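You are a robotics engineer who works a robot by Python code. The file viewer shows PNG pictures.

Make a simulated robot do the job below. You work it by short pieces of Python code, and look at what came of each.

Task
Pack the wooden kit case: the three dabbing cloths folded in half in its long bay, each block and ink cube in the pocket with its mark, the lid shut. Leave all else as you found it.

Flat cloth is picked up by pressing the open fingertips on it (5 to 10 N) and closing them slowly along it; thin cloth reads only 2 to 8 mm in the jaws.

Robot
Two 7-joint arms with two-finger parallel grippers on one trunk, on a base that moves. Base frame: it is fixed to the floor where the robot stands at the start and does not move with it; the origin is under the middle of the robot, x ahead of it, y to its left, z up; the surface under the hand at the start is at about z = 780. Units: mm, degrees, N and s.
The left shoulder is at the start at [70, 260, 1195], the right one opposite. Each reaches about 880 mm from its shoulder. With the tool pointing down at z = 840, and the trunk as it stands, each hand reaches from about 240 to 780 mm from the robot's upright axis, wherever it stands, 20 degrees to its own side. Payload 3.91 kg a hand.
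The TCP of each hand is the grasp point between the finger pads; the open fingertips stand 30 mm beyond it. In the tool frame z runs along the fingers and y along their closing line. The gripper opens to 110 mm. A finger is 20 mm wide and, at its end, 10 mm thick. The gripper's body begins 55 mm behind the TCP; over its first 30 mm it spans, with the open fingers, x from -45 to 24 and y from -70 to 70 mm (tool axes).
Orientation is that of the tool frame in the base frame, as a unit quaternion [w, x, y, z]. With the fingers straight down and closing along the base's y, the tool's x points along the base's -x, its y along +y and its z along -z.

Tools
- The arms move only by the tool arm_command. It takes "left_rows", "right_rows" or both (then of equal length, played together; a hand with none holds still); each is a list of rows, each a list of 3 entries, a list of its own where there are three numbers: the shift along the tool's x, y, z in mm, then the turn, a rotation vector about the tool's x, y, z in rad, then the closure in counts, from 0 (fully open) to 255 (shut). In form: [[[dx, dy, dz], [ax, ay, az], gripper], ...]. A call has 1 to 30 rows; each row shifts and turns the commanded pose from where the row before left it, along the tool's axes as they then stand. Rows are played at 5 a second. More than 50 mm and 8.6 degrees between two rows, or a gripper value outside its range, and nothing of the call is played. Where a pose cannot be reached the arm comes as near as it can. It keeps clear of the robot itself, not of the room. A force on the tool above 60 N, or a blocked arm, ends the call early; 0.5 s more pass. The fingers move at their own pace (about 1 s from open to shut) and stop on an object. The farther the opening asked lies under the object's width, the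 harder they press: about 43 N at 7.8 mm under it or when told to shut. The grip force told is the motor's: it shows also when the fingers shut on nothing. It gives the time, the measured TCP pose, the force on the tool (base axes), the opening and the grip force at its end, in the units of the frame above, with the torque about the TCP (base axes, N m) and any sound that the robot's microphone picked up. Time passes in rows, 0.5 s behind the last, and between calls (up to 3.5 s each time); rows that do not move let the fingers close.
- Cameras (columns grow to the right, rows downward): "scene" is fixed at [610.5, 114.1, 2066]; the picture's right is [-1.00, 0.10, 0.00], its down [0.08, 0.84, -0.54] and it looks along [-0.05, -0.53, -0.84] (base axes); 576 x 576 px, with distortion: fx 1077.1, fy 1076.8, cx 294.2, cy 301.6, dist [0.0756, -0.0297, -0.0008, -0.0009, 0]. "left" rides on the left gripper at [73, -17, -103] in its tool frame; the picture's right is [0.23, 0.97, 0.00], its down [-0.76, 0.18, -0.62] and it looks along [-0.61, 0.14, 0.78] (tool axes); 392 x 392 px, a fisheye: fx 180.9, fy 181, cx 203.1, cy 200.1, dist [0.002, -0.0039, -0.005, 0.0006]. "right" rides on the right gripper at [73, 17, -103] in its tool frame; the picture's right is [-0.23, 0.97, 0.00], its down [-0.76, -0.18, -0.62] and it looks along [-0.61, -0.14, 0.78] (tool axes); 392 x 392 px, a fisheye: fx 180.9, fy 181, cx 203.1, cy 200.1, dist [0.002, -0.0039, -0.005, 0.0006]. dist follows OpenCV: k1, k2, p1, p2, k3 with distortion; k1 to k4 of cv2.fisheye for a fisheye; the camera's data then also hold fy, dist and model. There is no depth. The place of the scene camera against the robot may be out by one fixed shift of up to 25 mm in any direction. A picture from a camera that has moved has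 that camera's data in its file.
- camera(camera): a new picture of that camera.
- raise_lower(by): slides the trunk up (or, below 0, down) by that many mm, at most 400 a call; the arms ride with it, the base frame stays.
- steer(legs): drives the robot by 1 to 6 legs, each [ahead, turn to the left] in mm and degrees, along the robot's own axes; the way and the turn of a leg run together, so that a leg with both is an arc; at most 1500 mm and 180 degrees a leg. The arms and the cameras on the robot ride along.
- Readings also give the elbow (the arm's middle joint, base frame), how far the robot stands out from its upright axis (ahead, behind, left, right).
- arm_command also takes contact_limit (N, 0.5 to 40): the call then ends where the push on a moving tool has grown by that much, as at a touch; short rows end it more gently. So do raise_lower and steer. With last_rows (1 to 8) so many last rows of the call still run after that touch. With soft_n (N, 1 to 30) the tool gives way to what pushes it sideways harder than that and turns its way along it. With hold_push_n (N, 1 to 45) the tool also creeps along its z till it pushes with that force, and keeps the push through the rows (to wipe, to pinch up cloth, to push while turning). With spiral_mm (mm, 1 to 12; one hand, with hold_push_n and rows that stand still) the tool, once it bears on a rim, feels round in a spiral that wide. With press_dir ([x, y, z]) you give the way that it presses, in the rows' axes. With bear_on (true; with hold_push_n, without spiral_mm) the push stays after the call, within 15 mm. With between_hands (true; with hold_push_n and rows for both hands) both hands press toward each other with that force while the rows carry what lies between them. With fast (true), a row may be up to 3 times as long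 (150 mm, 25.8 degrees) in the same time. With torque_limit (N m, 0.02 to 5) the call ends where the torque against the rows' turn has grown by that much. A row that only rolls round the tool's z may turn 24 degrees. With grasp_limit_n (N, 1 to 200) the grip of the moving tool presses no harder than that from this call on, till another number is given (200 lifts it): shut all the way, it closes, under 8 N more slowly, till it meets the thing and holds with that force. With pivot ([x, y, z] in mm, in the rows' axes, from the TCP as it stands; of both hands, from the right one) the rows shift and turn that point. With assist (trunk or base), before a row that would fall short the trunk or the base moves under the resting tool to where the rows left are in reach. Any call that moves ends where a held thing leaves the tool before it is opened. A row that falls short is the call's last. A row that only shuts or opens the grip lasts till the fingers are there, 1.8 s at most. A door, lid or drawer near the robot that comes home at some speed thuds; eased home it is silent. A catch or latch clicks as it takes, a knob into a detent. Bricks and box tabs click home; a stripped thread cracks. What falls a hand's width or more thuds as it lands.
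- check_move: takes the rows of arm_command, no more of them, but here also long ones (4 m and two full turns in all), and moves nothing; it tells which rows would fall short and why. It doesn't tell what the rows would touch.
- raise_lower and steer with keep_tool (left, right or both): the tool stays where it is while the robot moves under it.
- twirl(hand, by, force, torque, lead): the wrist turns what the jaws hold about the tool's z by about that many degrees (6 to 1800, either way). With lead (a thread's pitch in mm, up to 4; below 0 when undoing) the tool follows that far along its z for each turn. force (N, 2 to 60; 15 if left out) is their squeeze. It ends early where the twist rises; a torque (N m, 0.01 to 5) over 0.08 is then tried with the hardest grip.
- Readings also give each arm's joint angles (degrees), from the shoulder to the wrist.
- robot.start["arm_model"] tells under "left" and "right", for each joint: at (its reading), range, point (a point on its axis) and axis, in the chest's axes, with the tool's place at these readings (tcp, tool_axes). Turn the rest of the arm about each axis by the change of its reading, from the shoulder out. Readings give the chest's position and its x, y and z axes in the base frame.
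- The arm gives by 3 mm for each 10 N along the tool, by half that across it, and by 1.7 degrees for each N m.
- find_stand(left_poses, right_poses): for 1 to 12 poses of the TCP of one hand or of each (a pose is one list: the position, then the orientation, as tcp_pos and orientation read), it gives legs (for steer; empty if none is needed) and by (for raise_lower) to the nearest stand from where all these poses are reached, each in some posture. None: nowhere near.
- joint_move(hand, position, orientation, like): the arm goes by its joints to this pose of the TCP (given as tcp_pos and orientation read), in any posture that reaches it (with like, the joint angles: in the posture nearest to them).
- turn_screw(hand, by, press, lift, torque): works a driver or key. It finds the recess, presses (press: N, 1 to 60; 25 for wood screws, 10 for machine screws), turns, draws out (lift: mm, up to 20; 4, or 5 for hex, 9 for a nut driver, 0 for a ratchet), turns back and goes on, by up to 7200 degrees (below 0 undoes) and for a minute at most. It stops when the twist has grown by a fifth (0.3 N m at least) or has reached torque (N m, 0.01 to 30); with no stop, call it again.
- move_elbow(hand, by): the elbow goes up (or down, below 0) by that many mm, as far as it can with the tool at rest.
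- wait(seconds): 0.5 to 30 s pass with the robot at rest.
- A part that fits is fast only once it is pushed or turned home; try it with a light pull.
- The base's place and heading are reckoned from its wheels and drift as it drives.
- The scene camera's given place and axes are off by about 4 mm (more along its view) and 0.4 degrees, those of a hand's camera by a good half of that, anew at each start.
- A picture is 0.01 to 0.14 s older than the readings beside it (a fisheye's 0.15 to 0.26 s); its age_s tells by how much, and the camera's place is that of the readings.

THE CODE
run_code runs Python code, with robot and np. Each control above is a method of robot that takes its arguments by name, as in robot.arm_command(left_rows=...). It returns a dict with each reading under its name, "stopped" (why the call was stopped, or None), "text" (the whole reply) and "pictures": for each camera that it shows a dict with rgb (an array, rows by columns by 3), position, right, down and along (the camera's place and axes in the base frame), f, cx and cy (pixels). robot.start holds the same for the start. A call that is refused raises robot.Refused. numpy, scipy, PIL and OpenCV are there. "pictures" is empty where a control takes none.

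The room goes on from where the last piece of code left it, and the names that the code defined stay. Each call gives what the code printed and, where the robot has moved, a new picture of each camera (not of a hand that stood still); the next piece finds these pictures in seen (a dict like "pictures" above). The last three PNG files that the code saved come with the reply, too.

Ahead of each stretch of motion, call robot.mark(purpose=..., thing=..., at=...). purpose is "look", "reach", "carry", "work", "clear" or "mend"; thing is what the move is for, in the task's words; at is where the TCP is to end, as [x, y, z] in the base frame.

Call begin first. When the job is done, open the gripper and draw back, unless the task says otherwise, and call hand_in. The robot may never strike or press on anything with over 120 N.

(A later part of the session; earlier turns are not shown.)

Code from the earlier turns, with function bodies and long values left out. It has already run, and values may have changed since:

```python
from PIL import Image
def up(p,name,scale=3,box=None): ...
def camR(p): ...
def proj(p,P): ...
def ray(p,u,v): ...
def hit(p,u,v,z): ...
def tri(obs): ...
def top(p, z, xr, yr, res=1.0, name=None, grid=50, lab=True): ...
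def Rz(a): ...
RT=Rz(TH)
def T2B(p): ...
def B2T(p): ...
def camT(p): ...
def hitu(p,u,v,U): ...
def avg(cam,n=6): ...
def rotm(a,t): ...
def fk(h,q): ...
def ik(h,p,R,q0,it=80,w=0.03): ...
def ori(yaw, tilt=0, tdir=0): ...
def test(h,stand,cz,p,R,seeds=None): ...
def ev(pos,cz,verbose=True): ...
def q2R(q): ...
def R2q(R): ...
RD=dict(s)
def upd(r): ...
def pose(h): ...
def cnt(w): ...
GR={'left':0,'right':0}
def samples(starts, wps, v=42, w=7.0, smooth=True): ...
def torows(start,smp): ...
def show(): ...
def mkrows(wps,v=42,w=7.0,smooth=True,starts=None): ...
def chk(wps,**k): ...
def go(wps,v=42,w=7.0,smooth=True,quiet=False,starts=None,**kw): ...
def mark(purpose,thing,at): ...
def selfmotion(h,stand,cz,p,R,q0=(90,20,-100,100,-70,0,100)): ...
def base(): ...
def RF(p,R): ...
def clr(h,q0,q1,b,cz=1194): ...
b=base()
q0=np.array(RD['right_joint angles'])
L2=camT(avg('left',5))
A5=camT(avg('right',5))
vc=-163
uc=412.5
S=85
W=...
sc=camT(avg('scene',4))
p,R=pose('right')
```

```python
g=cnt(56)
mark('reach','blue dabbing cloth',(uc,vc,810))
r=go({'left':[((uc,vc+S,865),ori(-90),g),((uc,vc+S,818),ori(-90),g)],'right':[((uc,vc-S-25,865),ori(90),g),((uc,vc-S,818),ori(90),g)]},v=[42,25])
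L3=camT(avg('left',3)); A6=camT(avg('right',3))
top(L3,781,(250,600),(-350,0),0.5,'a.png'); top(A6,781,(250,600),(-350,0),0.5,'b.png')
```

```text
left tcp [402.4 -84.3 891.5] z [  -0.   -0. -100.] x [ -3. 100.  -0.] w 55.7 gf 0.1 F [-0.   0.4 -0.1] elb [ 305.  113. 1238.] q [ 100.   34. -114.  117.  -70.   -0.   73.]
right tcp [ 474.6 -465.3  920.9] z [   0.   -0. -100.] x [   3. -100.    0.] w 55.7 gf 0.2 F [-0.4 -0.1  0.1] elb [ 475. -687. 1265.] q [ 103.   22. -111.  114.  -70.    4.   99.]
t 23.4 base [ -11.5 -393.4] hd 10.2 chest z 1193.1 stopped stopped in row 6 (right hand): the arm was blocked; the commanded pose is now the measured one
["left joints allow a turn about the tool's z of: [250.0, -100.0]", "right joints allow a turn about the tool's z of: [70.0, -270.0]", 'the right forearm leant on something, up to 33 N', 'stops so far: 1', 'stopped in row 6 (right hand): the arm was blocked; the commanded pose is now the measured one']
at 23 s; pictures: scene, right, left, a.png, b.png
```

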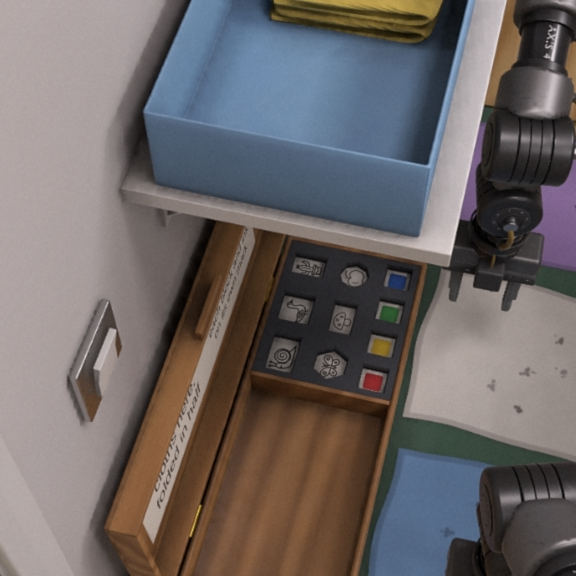

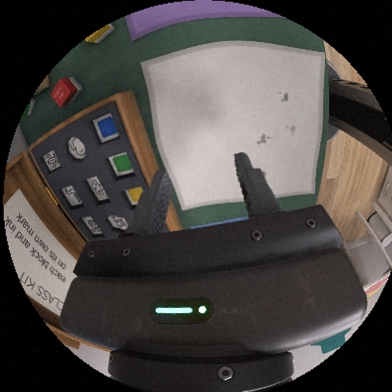

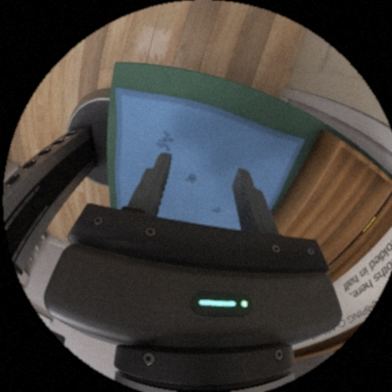

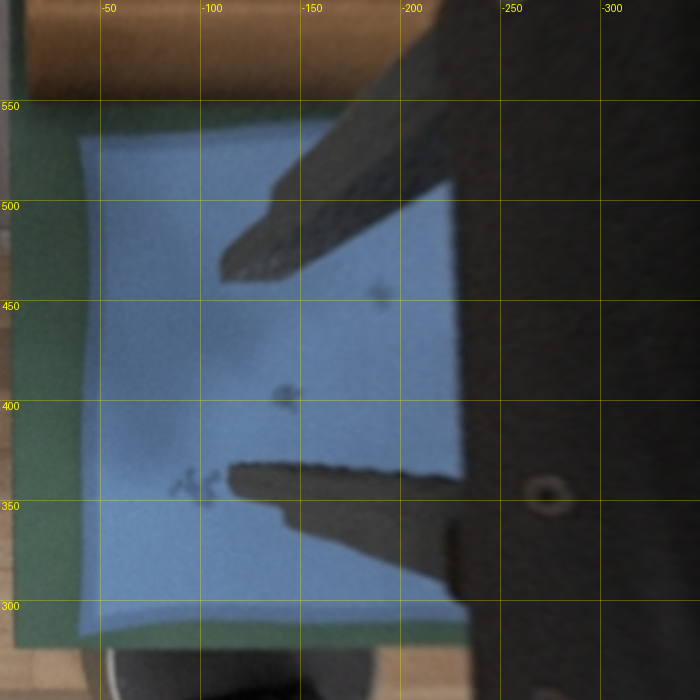

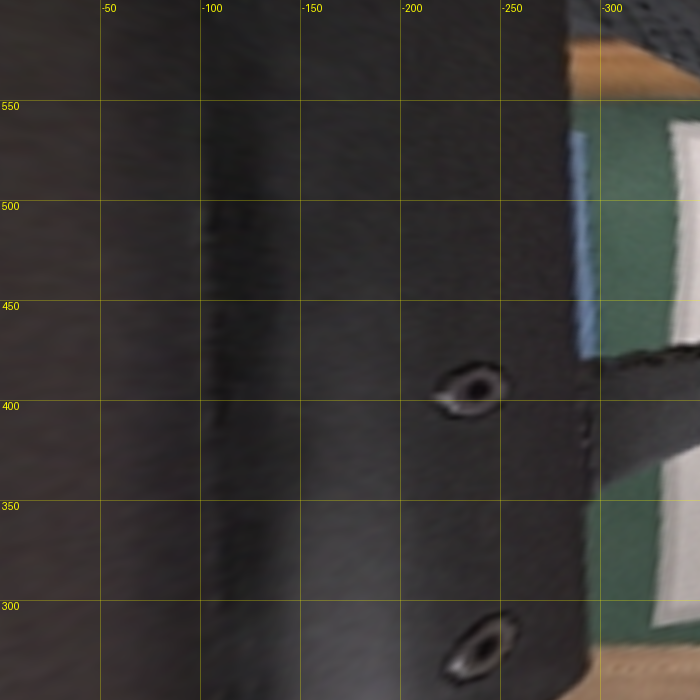

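```python
SH=dict(u=526,v=-215,z=1278)
def dshelf(w): return np.linalg.norm([max(0,SH['u']-w[0]),max(0,w[1]-SH['v']),max(0,SH['z']-w[2])])
def forecast(wps,b=None,cz=None,q0=None,starts=None,verbose=True):
    b=base() if b is None else b; cz=RD['chest position'][2] if cz is None else cz
    starts=starts or {h:pose(h) for h in wps}; sm=samples(starts,wps)
    D=Rz(np.radians(b[2])); o=np.array([b[0],b[1],cz]); out={}
    for h in wps:
        q=np.array(RD[h+'_joint angles'] if q0 is None else q0[h],float); L=[]
        q,e,m,pts=ik(h,D.T@(starts[h][0]-o),D.T@starts[h][1],q,it=20,w=0)
        for p,R,g in sm[h]:
            q,e,m,pts=ik(h,D.T@(p-o),D.T@R,q,it=5,w=0); Wp=pts@D.T+o
            c=min(dshelf(w) for w in (Wp[3],(Wp[3]+Wp[4])/2,Wp[4]))
            L.append((c,m,e,Wp[3],p,q.copy()))
        i=int(np.argmin([x[0] for x in L[1:]]))+1 if len(L)>1 else 0
        if verbose: print(h,'shelf %.0f'%L[i][0],'elbow',L[i][3].round(0),'tcp',L[i][4].round(0),'| margin %.0f'%min(x[1] for x in L),'err %.0f'%max(x[2] for x in L),'end q',q.round(0),'end elbow',L[-1][3].round(0))
        out[h]=L
    return out
def cyc(vc,uc=412):
    return ({'left':((uc,vc+S,810),ori(-90)),'right':((uc,vc-S,810),ori(90))},
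      {'left':[((uc,vc+S,945),ori(-90)),((690,-172+S,955),ori(-90,28)),((605,-172+S,820),ori(-90,28))],
       'right':[((uc,vc-S,945),ori(90)),((690,-172-S,955),ori(90,28)),((605,-172-S,820),ori(90,28))]})
for cz in (1194,1120,1050,990):
    for vc_ in (-163,-452):
        st,w=cyc(vc_); st={h:(np.array(x[0],float),x[1]) for h,x in st.items()}
        print(cz,vc_); forecast(w,cz=cz,starts=st,q0={h:[90,20,-110,100,-70,0,100] for h in st})
```

```text
1194 -163
left shelf 151 elbow [ 338.   57. 1259.] tcp [604. -84. 952.] | margin 12 err 0 end q [  88.   24. -117.   83.  -44.  -20.   46.] end elbow [ 339.   65. 1167.]
right shelf 69 elbow [ 435. -460. 1247.] tcp [ 645. -256.  953.] | margin 5 err 0 end q [  88.  -14. -121.   61.  -61.  -15.   88.] end elbow [ 438. -460. 1164.]
1194 -452
left shelf 75 elbow [ 369.  -18. 1263.] tcp [ 574. -204.  951.] | margin 7 err 0 end q [  88.   24. -117.   83.  -43.  -19.   47.] end elbow [ 339.   65. 1169.]
right shelf 52 elbow [ 474. -628. 1273.] tcp [ 545. -403.  950.] | margin 9 err 0 end q [  87.  -13. -120.   60.  -62.  -16.   87.] end elbow [ 439. -462. 1161.]
1120 -163
left shelf 148 elbow [ 327.   54. 1230.] tcp [604. -84. 952.] | margin 7 err 0 end q [  96.   26. -114.   89.  -51.  -16.   51.] end elbow [ 333.   75. 1142.]
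right shelf 81 elbow [ 427. -472. 1230.] tcp [ 604. -254.  952.] | margin 2 err 0 end q [  96.  -12. -118.   67.  -66.  -11.   92.] end elbow [ 442. -469. 1147.]
1120 -452
left shelf 80 elbow [ 357.  -19. 1235.] tcp [ 574. -204.  951.] | margin 4 err 0 end q [  96.   26. -114.   89.  -51.  -17.   51.] end elbow [ 333.   75. 1142.]
right shelf 69 elbow [ 456. -569. 1243.] tcp [ 602. -345.  952.] | margin 5 err 0 end q [  96.  -12. -117.   67.  -67.  -12.   91.] end elbow [ 443. -470. 1144.]
1050 -163
left shelf 146 elbow [ 316.   44. 1200.] tcp [604. -84. 952.] | margin 2 err 0 end q [ 103.   27. -112.   91.  -58.  -12.   54.] end elbow [ 325.   77. 1117.]
right shelf 91 elbow [ 405. -467. 1206.] tcp [ 604. -254.  952.] | margin 1 err 1 end q [ 105.  -11. -116.   71.  -68.   -5.   94.] end elbow [ 436. -474. 1132.]
1050 -452
left shelf 86 elbow [ 342.  -26. 1209.] tcp [ 574. -204.  951.] | margin 1 err 0 end q [ 103.   27. -111.   91.  -58.  -12.   54.] end elbow [ 325.   77. 1117.]
right shelf 83 elbow [ 437. -568. 1218.] tcp [ 602. -345.  952.] | margin 2 err 0 end q [ 104.  -11. -114.   71.  -70.   -7.   92.] end elbow [ 439. -476. 1125.]
990 -163
left shelf 143 elbow [ 317.    5. 1173.] tcp [645. -86. 953.] | margin 1 err 3 end q [ 111.   26. -113.   92.  -60.   -5.   56.] end elbow [ 315.   72. 1104.]
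right shelf 105 elbow [ 377. -455. 1179.] tcp [ 604. -254.  952.] | margin 1 err 2 end q [ 112.  -11. -115.   72.  -70.    2.   94.] end elbow [ 424. -477. 1115.]
990 -452
left shelf 93 elbow [ 323.  -32. 1186.] tcp [ 602. -175.  952.] | margin 1 err 1 end q [ 111.   26. -113.   92.  -60.   -5.   56.] end elbow [ 315.   72. 1104.]
right shelf 92 elbow [ 412. -562. 1198.] tcp [ 602. -345.  952.] | margin 1 err 2 end q [ 110.  -11. -112.   71.  -73.   -1.   92.] end elbow [ 428. -480. 1107.]
at 23 s; pictures: none, as the robot has not moved
```

```python
mark('mend','blue dabbing cloth',(474,-465,856))
r=upd(robot.raise_lower(by=-65)); show(); print(r['text'].split('\n')[-3:])
W={'left':[((uc,vc+S,826),ori(-90),g),((uc,vc+S,822),ori(-90),g),((uc,vc+S,817),ori(-90),g)],'right':[((440,-420,842),ori(90),g),((uc,vc-S-20,835),ori(90),g),((uc,vc-S,817),ori(90),g)]}
F=forecast(W)
if min(x[0] for x in F['right'][1:])>72 and not r['stopped']:
    mark('reach','blue dabbing cloth',(uc,vc,810))
    r=go(W,v=[35,42,22])
L3=camT(avg('left',3)); A6=camT(avg('right',3))
top(L3,781,(250,600),(-350,0),0.5,'a.png'); top(A6,781,(250,600),(-350,0),0.5,'b.png')
```

```text
left tcp [402.4 -83.9 827. ] z [  -0.   -0. -100.] x [ -3. 100.  -0.] w 55.7 gf 0.0 F [-0.3  0.4 -0.2] elb [ 305.  113. 1173.] q [ 100.   34. -114.  117.  -70.   -0.   73.]
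right tcp [ 474.9 -464.7  856.7] z [   0.   -0. -100.] x [   3. -100.    0.] w 55.7 gf 0.0 F [-0.4 -0.   0.2] elb [ 474. -686. 1200.] q [ 103.   21. -111.  114.  -70.    5.   99.]
t 24.8 base [ -11.4 -393.4] hd 10.2 chest z 1127.2 stopped None
['chest position: [-141.2, -368.9, 1127.2]', 'chest axes: [[0.9864, -0.1646, 0.0002], [0.1646, 0.9864, 0.0], [-0.0002, 0.0001, 1.0]]', 'stops so far: 1']
left shelf 257 elbow [ 303.  113. 1173.] tcp [408. -80. 826.] | margin 14 err 0 end q [  99.   33. -114.  113.  -69.   -0.   68.] end elbow [ 305.  113. 1167.]
right shelf 98 elbow [ 477. -653. 1193.] tcp [ 453. -433.  848.] | margin 11 err 0 end q [  97.  -12. -109.   89.  -70.    7.  111.] end elbow [ 442. -469. 1160.]
left tcp [412.1 -78.1 816.4] z [  -0.   -0. -100.] x [ -0. 100.  -0.] w 55.7 gf 0.0 F [-0.1  0.3 -0.1] elb [ 306.  113. 1166.] q [  99.   34. -114.  114.  -69.   -1.   69.]
right tcp [ 412.6 -247.9  816.3] z [   0.   -0. -100.] x [   0. -100.    0.] w 55.7 gf 0.1 F [-0.3 -0.1  0. ] elb [ 439. -465. 1171.] q [  99.  -13. -112.   89.  -66.    9.  112.]
t 27.1 base [ -11.5 -393.4] hd 10.2 chest z 1128.3 stopped None
["left joints allow a turn about the tool's z of: [240.0, -100.0]", "right joints allow a turn about the tool's z of: [60.0, -170.0]", 'stops so far: 1']
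at 27 s; pictures: scene, right, left, a.png, b.png
```

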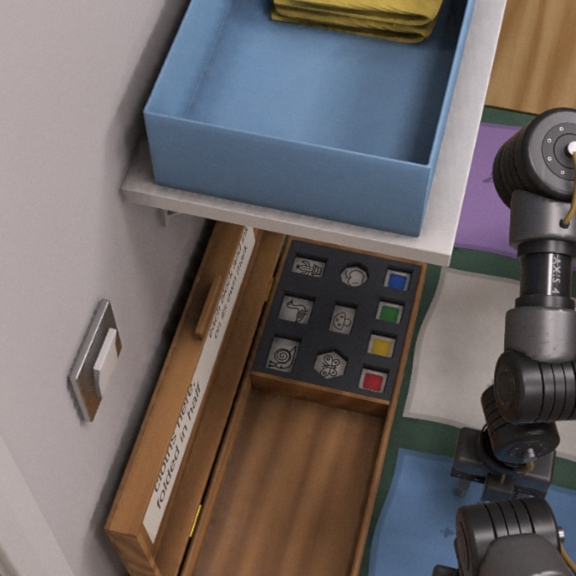

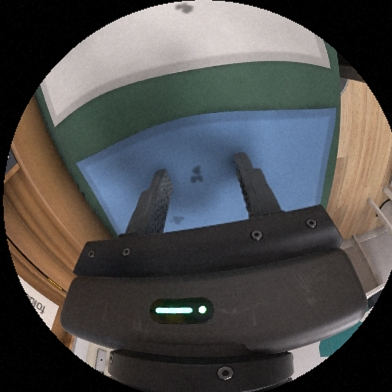

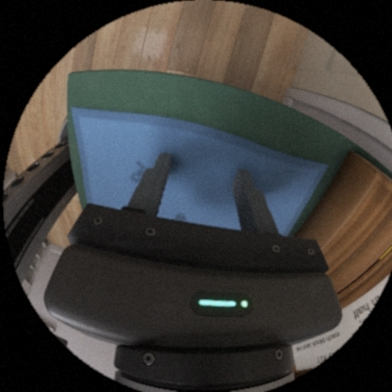

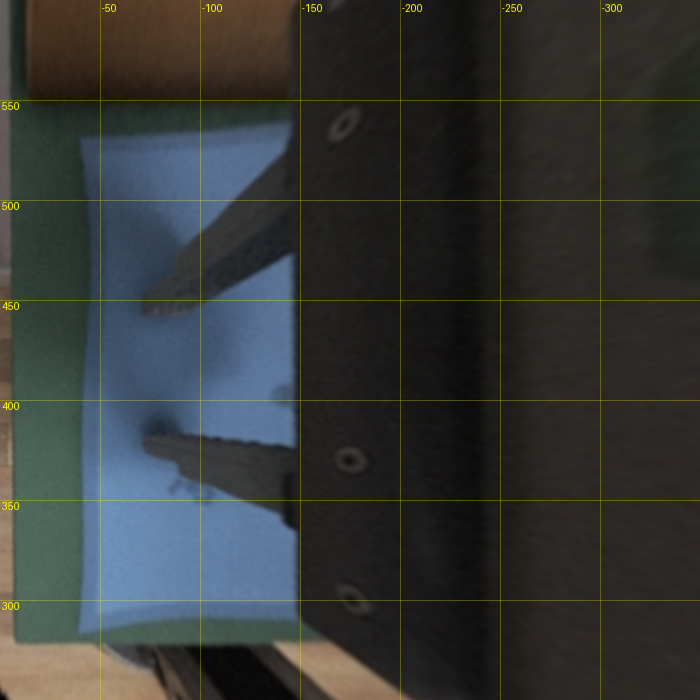

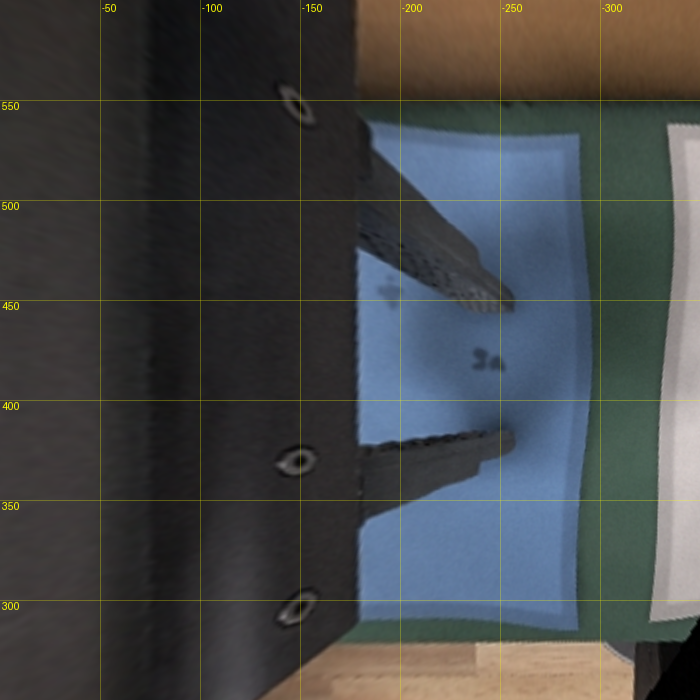

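```python
def extra(r): 
    e=[l for l in r['text'].split('\n') if not l.startswith(('left_','right_','time_s','trunk travel','robot x','stands out','chest','left joints allow','right joints allow'))]
    if e: print(e)
def pinch(g0,dz=4.0,F=7,n=9):
    rows=[[[0,0,dz],[0,0,0],g0]]+[[[0,0,0],[0,0,0],g0]]*3+[[[0,0,0],[0,0,0],int(round(x))] for x in np.linspace(g0,255,n+1)[1:]]
    r=upd(robot.arm_command(left_rows=rows,right_rows=rows,hold_push_n=F)); GR['left']=GR['right']=255; show(); extra(r); return r
mark('work','blue dabbing cloth',(uc,vc,811))
r=pinch(g)
up(r['pictures']['left'],'a.png',2.5); up(r['pictures']['right'],'b.png',2.5)
```

```text
left tcp [412.7 -78.8 811.6] z [   0.    0. -100.] x [  0. 100.   0.] w 2.2 gf 43.6 F [0.  0.9 6.3] elb [ 307.  112. 1162.] q [  98.   33. -114.  113.  -69.   -2.   68.]
right tcp [ 411.6 -247.8  811.1] z [  -0.   -0. -100.] x [  -0. -100.    0.] w 2.2 gf 40.5 F [-2.5  0.4  7.1] elb [ 439. -465. 1166.] q [  98.  -13. -112.   88.  -66.    8.  112.]
t 30.2 base [ -11.5 -393.4] hd 10.2 chest z 1128.2 stopped None
['stops so far: 1']
Traceback (most recent call last):
  File "code25", line 10, in <module>
    up(r['pictures']['left'],'a.png',2.5); up(r['pictures']['right'],'b.png',2.5)
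       ~~~~~~~~~~~~~^^^^^^^^
KeyError: 'left'
at 30 s; pictures: scene, right, left
```

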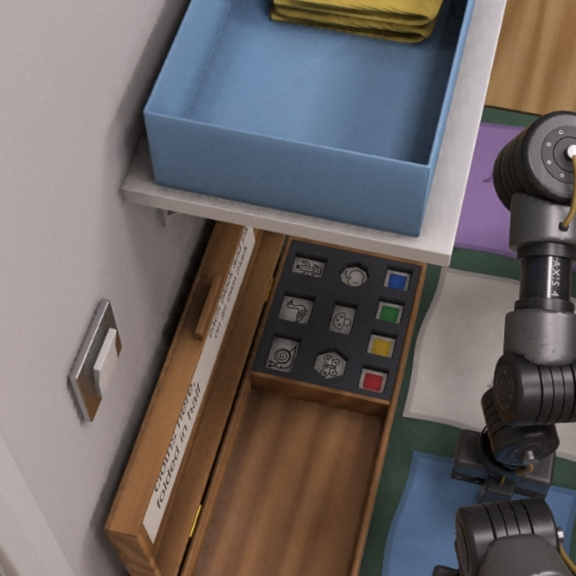

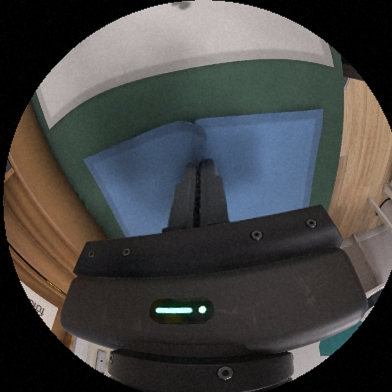

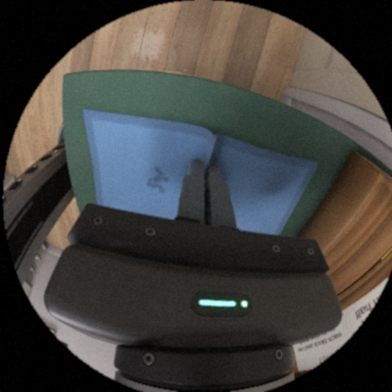

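```python
def both(z,ur,vr,res=0.5,name='a.png',n=3):
    L=camT(avg('left',n)); R_=camT(avg('right',n))
    top(L,z,ur,vr,res,'t1.png'); top(R_,z,ur,vr,res,'t2.png')
    a=Image.open('t1.png'); b_=Image.open('t2.png'); I=Image.new('RGB',(a.width*2,a.height)); I.paste(a,(0,0)); I.paste(b_,(a.width,0)); I.save(name)
    return L,R_
def raws(name,scale=2,n=3):
    L=camT(avg('left',n)); R_=camT(avg('right',n))
    up(np.hstack([L['rgb'],R_['rgb']]),name,scale); return L,R_
both(781,(250,600),(-350,0),0.55,'a.png')
mark('work','blue dabbing cloth',(uc,vc,930))
W={'left':[((uc,vc+S,925),ori(-90))],'right':[((uc,vc-S,925),ori(90))]}
F=forecast(W)
r=go(W,v=22)
raws('b.png')
import os; os.remove('t1.png'); os.remove('t2.png')
```

```text
left shelf 204 elbow [ 283.  116. 1238.] tcp [412. -78. 925.] | margin 8 err 0 end q [ 111.   34. -109.  117.  -76.   13.   71.] end elbow [ 283.  116. 1238.]
right shelf 102 elbow [ 429. -481. 1246.] tcp [ 412. -248.  925.] | margin 11 err 0 end q [ 110.  -10. -104.   92.  -72.   19.  113.] end elbow [ 429. -481. 1246.]
left tcp [413.2 -77.3 921.4] z [  -1.   -0. -100.] x [  0. 100.  -0.] w 2.2 gf 43.1 F [-0.1 -1.3 -0.5] elb [ 282.  108. 1260.] q [ 116.   33. -117.  118.  -69.   14.   72.]
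right tcp [ 413.7 -247.8  923. ] z [   0.   -0. -100.] x [  -0. -100.    0.] w 1.9 gf 40.3 F [-0.3  1.6  0.2] elb [ 424. -479. 1255.] q [ 112.  -11. -106.   93.  -69.   20.  114.]
t 32.2 base [ -11.5 -393.4] hd 10.2 chest z 1128.8 stopped None
["left joints allow a turn about the tool's z of: [240.0, -100.0]", "right joints allow a turn about the tool's z of: [60.0, -180.0]", 'stops so far: 1']
at 33 s; pictures: scene, right, left, a.png, b.png
```

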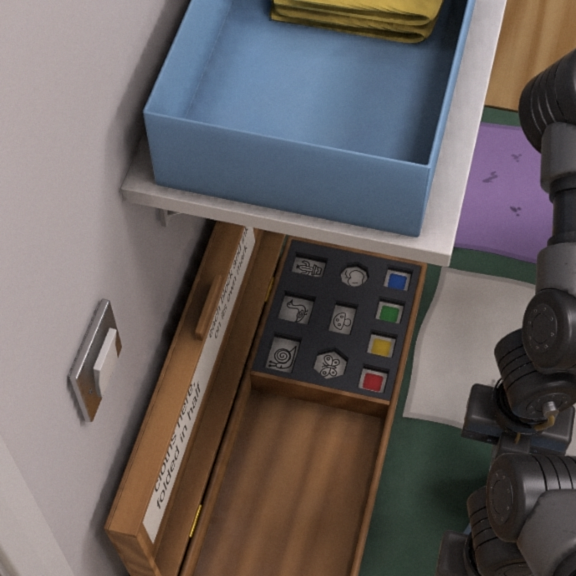

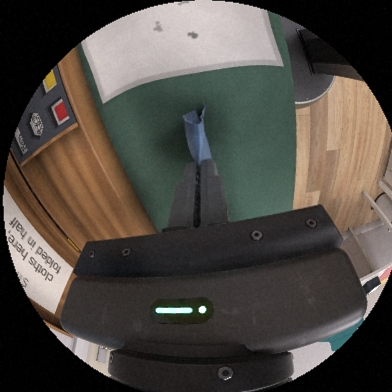

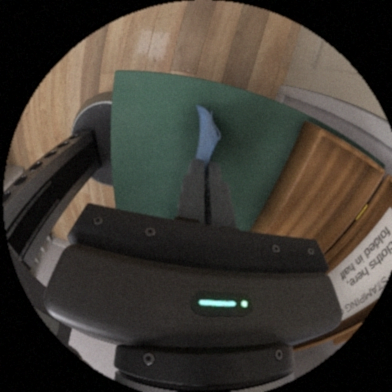

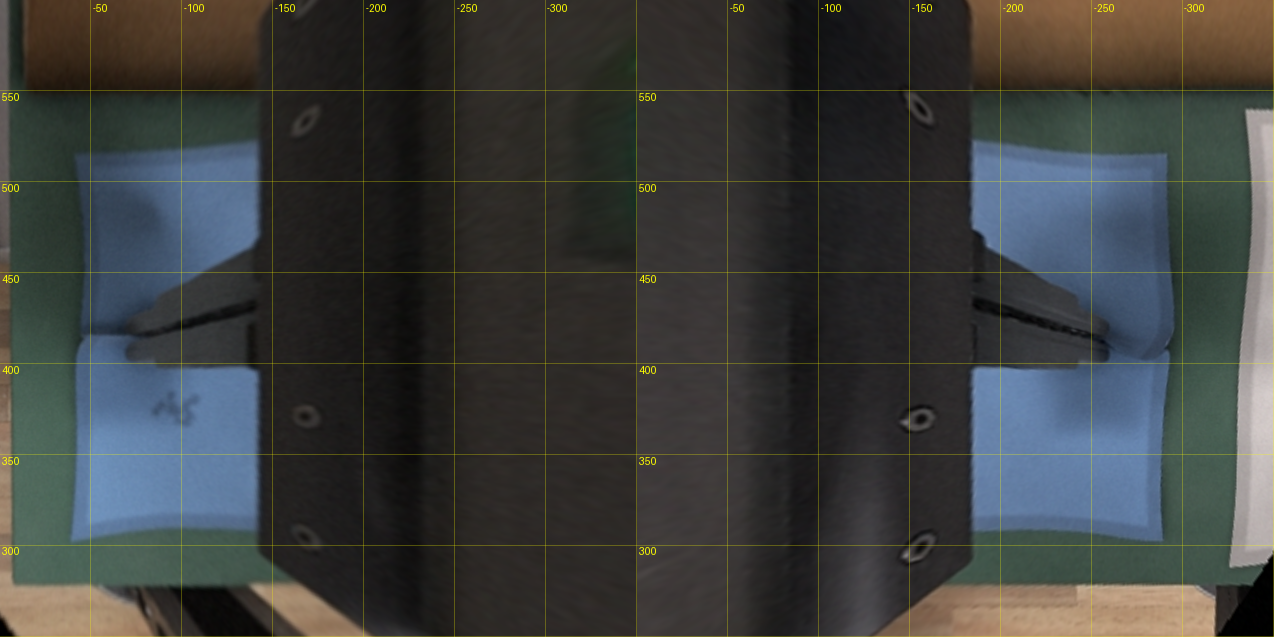

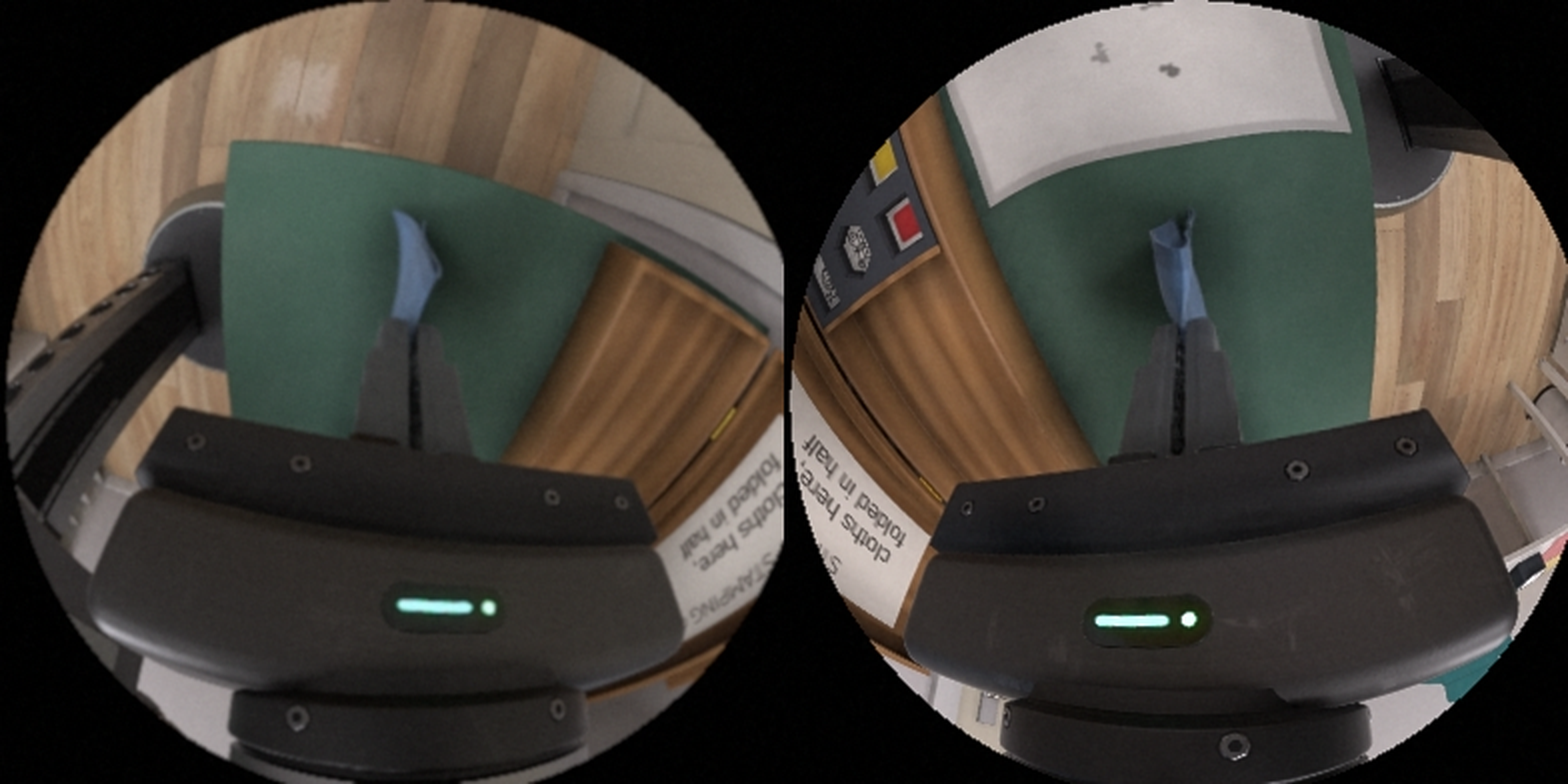

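```python
def ft(h,u,v,z,t,g=None):
    R=ori(-90 if h=='left' else 90,t); return (np.array([u,v,z],float)-30*R[:,2],R,g)
def two(L): return {'left':[ft('left',u,v+S,z,t,*g) for u,v,z,t,*g in L],'right':[ft('right',u,v-S,z,t,*g) for u,v,z,t,*g in L]}
VB=-171
for t in (28,36):
    W=two([(500,-166,922,t*0.6),(600,VB,924,t),(720,VB,918,t),(714,VB,897,t),(608,VB,793,18)])
    F=forecast(W); print(chk(W))
```

```text
left shelf 160 elbow [ 344.   29. 1228.] tcp [669. -86. 945.] | margin 15 err 0 end q [  99.   21. -120.   82.  -53.   -2.   52.] end elbow [ 347.   47. 1168.]
right shelf 92 elbow [ 418. -452. 1232.] tcp [ 669. -256.  945.] | margin 5 err 0 end q [  99.  -14. -126.   63.  -59.    7.   91.] end elbow [ 435. -457. 1169.]
every row is in reach
left shelf 179 elbow [ 333.   55. 1219.] tcp [667. -86. 943.] | margin 15 err 0 end q [  98.   21. -119.   81.  -54.   -3.   51.] end elbow [ 347.   49. 1165.]
right shelf 101 elbow [ 420. -457. 1237.] tcp [ 667. -256.  943.] | margin 7 err 0 end q [  99.  -14. -126.   63.  -59.    7.   92.] end elbow [ 435. -456. 1170.]
every row is in reach
at 34 s; pictures: scene
```

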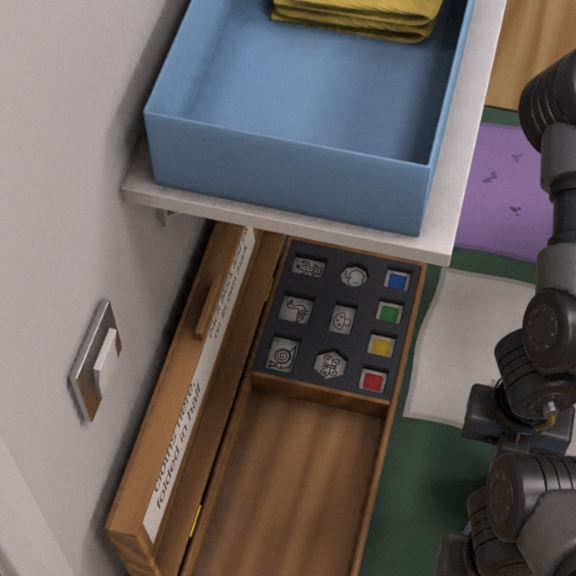

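```python
W=two([(490,-166,936,16),(590,VB,940,30),(660,VB,932,30),(722,VB,908,28)])
F=forecast(W)
mark('carry','blue dabbing cloth',(660,VB,820))
if min(x[0] for x in F['right'])>78:
    r=go(W,v=26,w=6)
raws('b.png')
```

```text
left shelf 160 elbow [ 322.   60. 1243.] tcp [630. -86. 958.] | margin 15 err 0 end q [ 105.   12. -119.   58.  -52.    8.   42.] end elbow [ 363.   -7. 1208.]
right shelf 91 elbow [ 418. -453. 1234.] tcp [ 669. -256.  948.] | margin 3 err 0 end q [ 104.  -20. -135.   37.  -58.   20.   77.] end elbow [ 413. -427. 1193.]
left tcp [707.8 -85.3 935.8] z [ 47.   0. -88.] x [ -1. 100.   0.] w 2.2 gf 42.8 F [ 0.1 -2.3 -0.5] elb [ 364.   -4. 1210.] q [ 105.   13. -119.   60.  -52.    7.   43.]
right tcp [ 708.3 -256.4  934.1] z [ 47.   0. -88.] x [   0. -100.    0.] w 1.9 gf 40.2 F [-0.2  2.4 -0.1] elb [ 415. -428. 1185.] q [ 103.  -20. -129.   34.  -62.   16.   72.]
t 37.1 base [ -11.5 -393.4] hd 10.2 chest z 1128.9 stopped None
["left joints allow a turn about the tool's z of: [230.0, -350.0]", "right joints allow a turn about the tool's z of: [120.0, -260.0]", 'stops so far: 1']
at 38 s; pictures: scene, right, left, b.png
```

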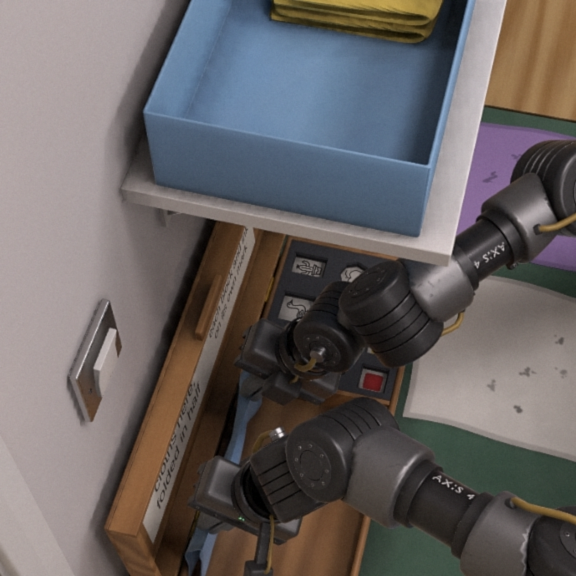

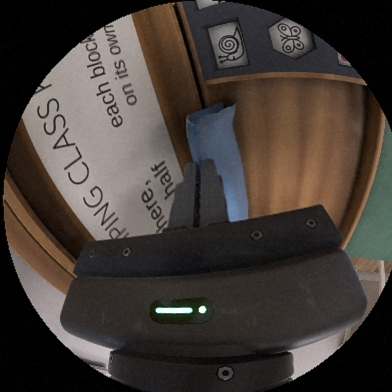

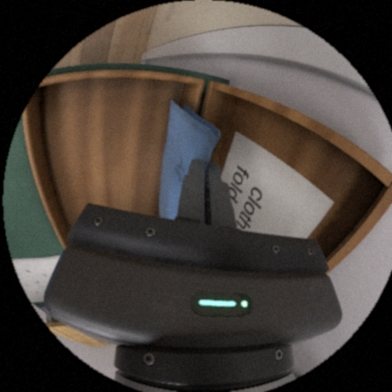

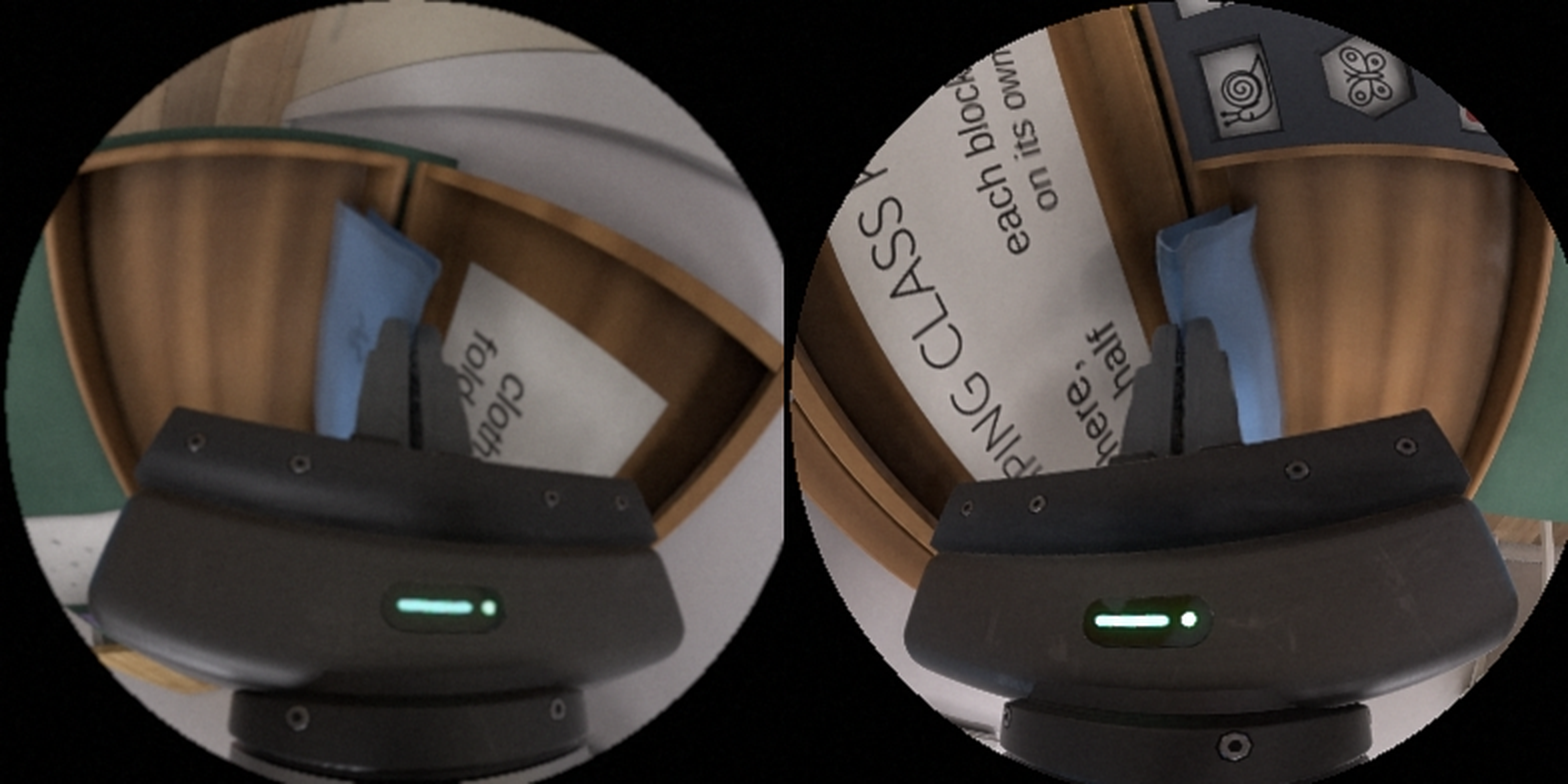

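```python
L4,A7=both(829,(520,820),(-420,20),0.55,'a.png')
both(788,(520,820),(-420,20),0.55,'b.png'); os.remove('t1.png'); os.remove('t2.png')
```

```text
at 38 s; pictures: a.png, b.png
```

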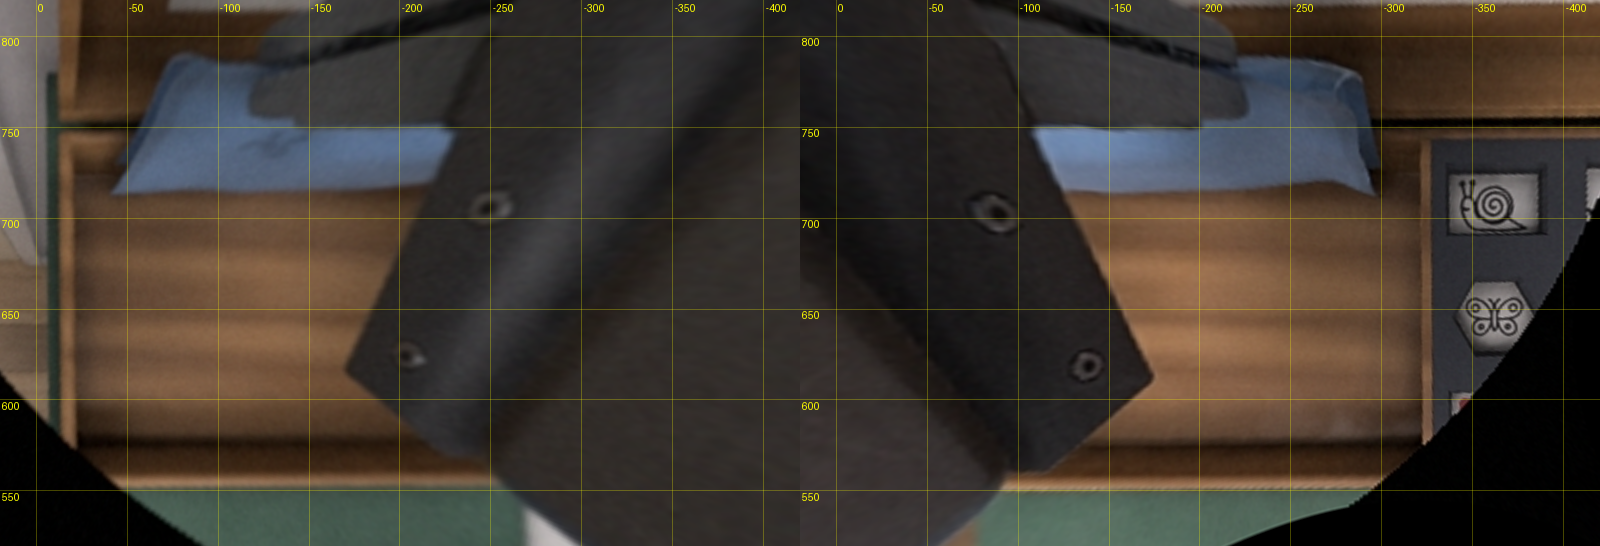

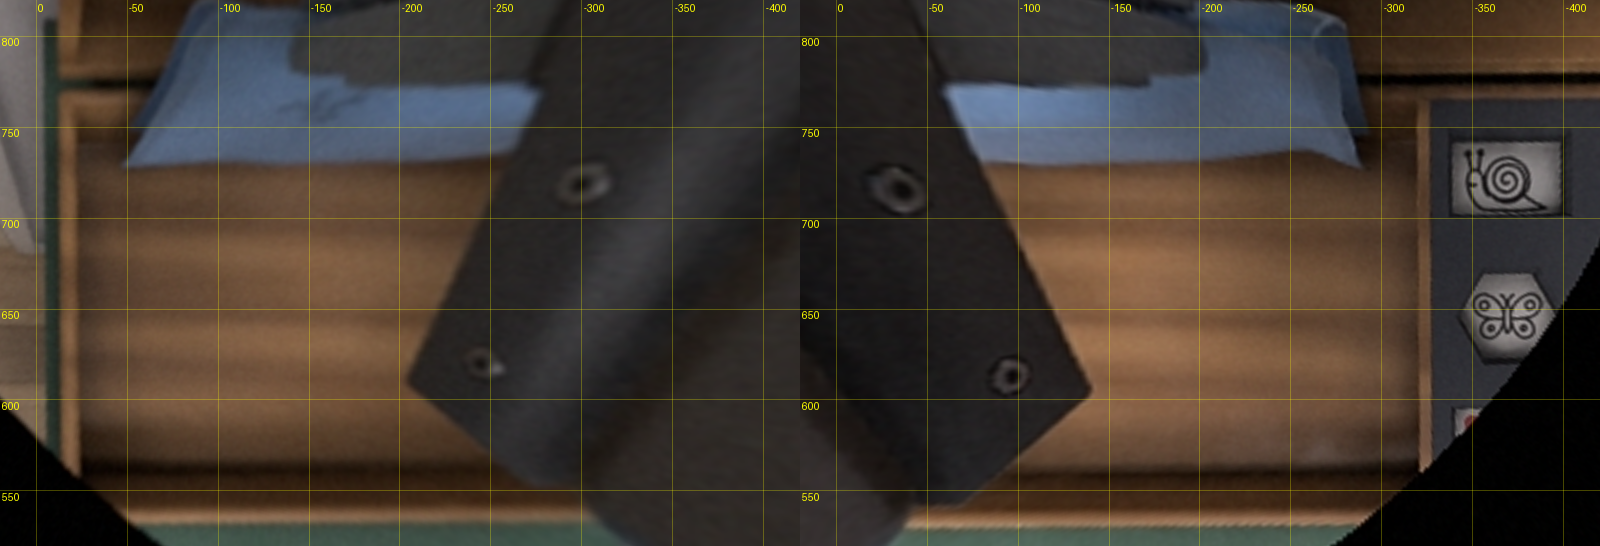

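```python
W=two([(704,VB,893,27),(602,VB,797,18)])
F=forecast(W)
mark('carry','blue dabbing cloth',(595,VB,825))
r=go(W,v=14,w=5)
raws('b.png')
both(791,(520,820),(-420,20),0.55,'a.png'); os.remove('t1.png'); os.remove('t2.png')
```

```text
left shelf 181 elbow [ 357.   14. 1202.] tcp [679. -86. 908.] | margin 28 err 0 end q [  99.   22. -119.   83.  -54.   -3.   53.] end elbow [ 344.   52. 1170.]
right shelf 119 elbow [ 425. -445. 1189.] tcp [ 679. -256.  908.] | margin 4 err 0 end q [  97.  -13. -119.   63.  -65.    1.   88.] end elbow [ 441. -465. 1159.]
left tcp [592.3 -85.2 824.8] z [ 30.  -0. -95.] x [ -0. 100.  -0.] w 2.2 gf 43.0 F [-0.1 -0.7 -0.2] elb [ 346.   54. 1171.] q [  99.   22. -119.   84.  -54.   -3.   53.]
right tcp [ 591.4 -255.4  824.8] z [ 30.   0. -95.] x [  -0. -100.   -0.] w 1.9 gf 40.7 F [-0.1  0.5 -0.1] elb [ 442. -466. 1156.] q [  97.  -13. -117.   62.  -66.    1.   88.]
t 41.3 base [ -11.4 -393.4] hd 10.2 chest z 1128.4 stopped None
["left joints allow a turn about the tool's z of: [230.0, -130.0]", "right joints allow a turn about the tool's z of: [100.0, -280.0]", 'stops so far: 1']
at 41 s; pictures: scene, right, left, b.png, a.png
```

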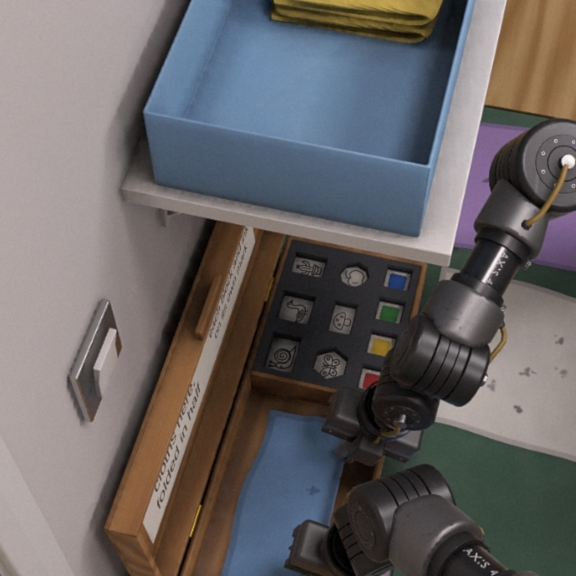

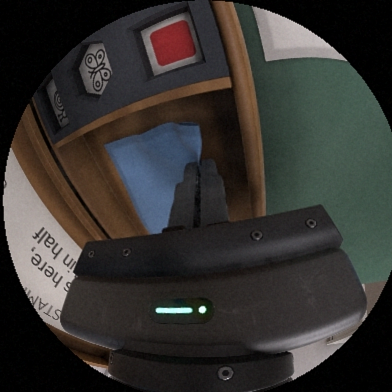

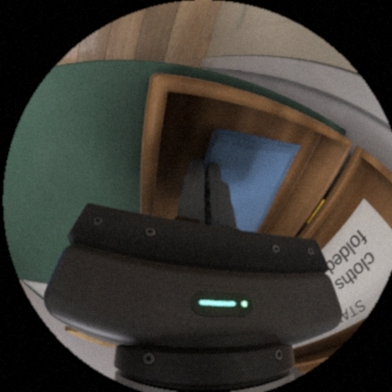

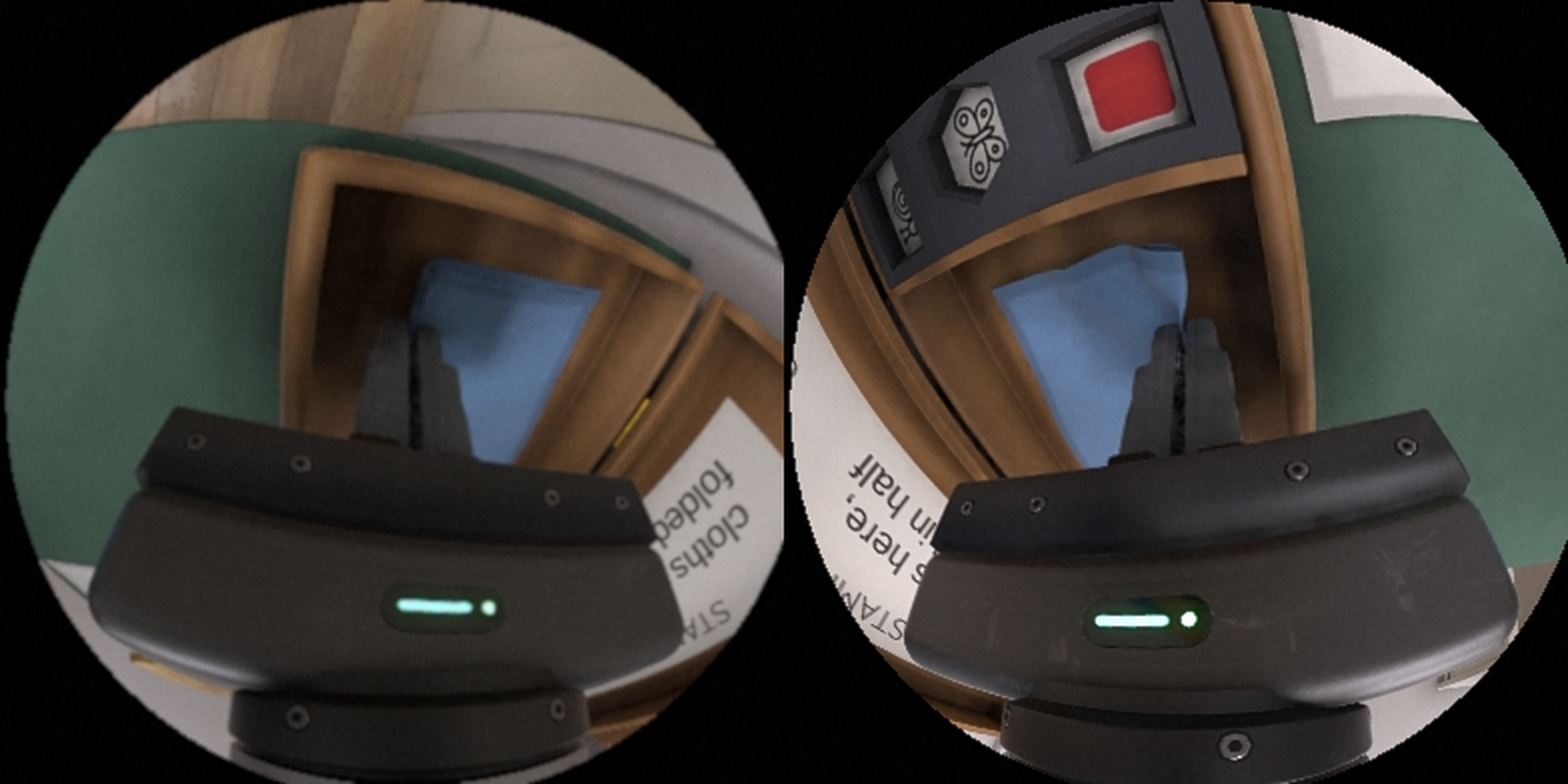

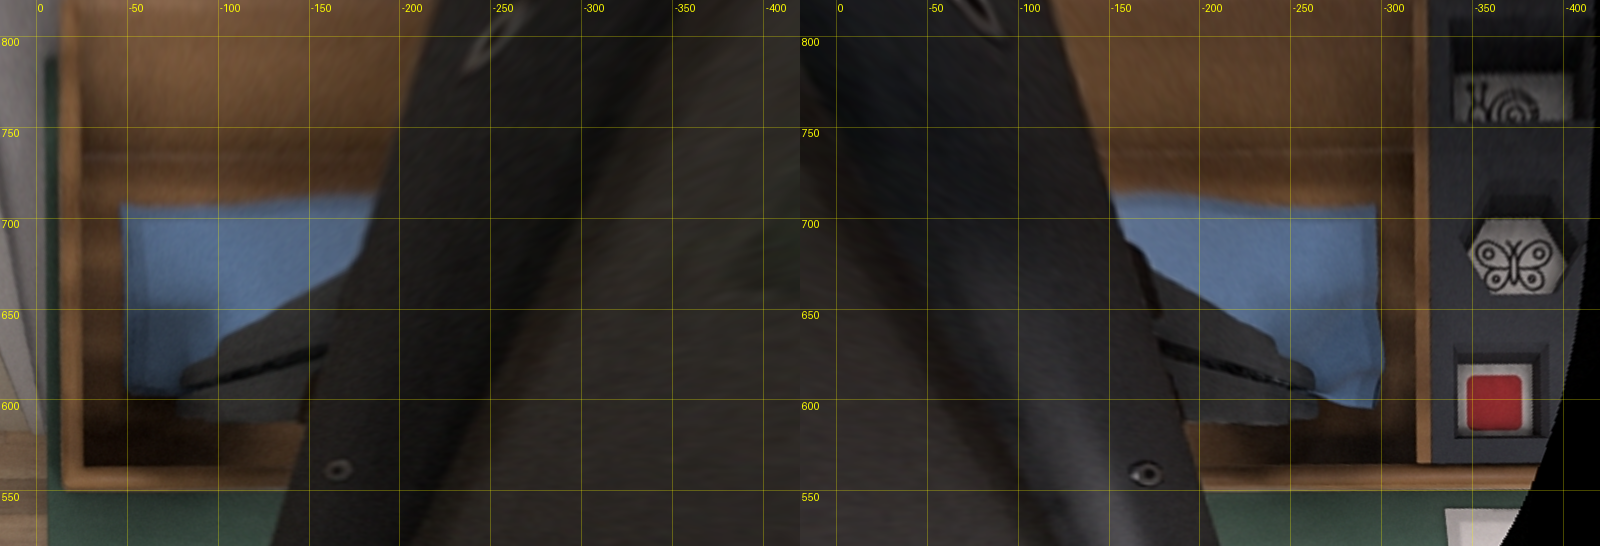

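```python
g20=cnt(20)
def release():
    rows=[[[0,0,-1.0],[0,0,0],cnt(14)],[[0,0,-2.0],[0,0,0],cnt(20)]]
    r=upd(robot.arm_command(left_rows=rows,right_rows=rows)); GR['left']=GR['right']=g20; return r
mark('clear','blue dabbing cloth',(585,VB,880))
r=release()
W=two([(592,VB,822,15,g20),(580,VB-10,850,8,g20),(520,VB-70,856,0,g)])
wl,wr=np.array([414,-370.]),np.array([410.5,-540.])
W['left']+=[((*(wl+[10,25]),850),ori(-91),g),((*wl,818),ori(-91),g)]
W['right']+=[((*(wr+[10,25]),850),ori(89),g),((*wr,818),ori(89),g)]
F=forecast(W)
if min(x[0] for x in F['right'])>78:
    r=go({h:x[:2] for h,x in W.items()},v=[18,25],quiet=True)
    raws('b.png',n=2)
    mark('reach','white dabbing cloth',(412,-455,811))
    r=go({h:x[2:] for h,x in W.items()},v=[40,42,22])
both(781,(250,600),(-630,-280),0.55,'a.png'); os.remove('t1.png'); os.remove('t2.png')
```

```text
left shelf 140 elbow [ 359.    1. 1215.] tcp [ 515. -169.  882.] | margin 13 err 0 end q [  97.   -9. -108.   96.  -70.    5.   94.] end elbow [ 389. -149. 1162.]
right shelf 96 elbow [ 475. -604. 1196.] tcp [ 495. -374.  877.] | margin 9 err 0 end q [  96.   33. -110.  132.  -74.   -7.  108.] end elbow [ 462. -758. 1150.]
["left joints allow a turn about the tool's z of: [240.0, -120.0]", "right joints allow a turn about the tool's z of: [90.0, -280.0]", 'stops so far: 1']
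left tcp [ 413.7 -369.6  816.6] z [  -1.    0. -100.] x [  2. 100.   0.] w 56.2 gf 0.0 F [-0.1  0.3 -0.2] elb [ 391. -150. 1163.] q [  97.   -9. -109.   97.  -69.    5.   94.]
right tcp [ 411.7 -540.4  817.5] z [   0.    0. -100.] x [  -2. -100.   -0.] w 55.9 gf 0.0 F [-0.1  0.2  0. ] elb [ 464. -751. 1171.] q [ 100.   31. -116.  132.  -69.   -7.  108.]
t 46.6 base [ -11.4 -393.4] hd 10.2 chest z 1126.9 stopped None
["left joints allow a turn about the tool's z of: [240.0, -80.0]", "right joints allow a turn about the tool's z of: [60.0, -280.0]", 'stops so far: 1']
at 47 s; pictures: scene, right, left, b.png, a.png
```

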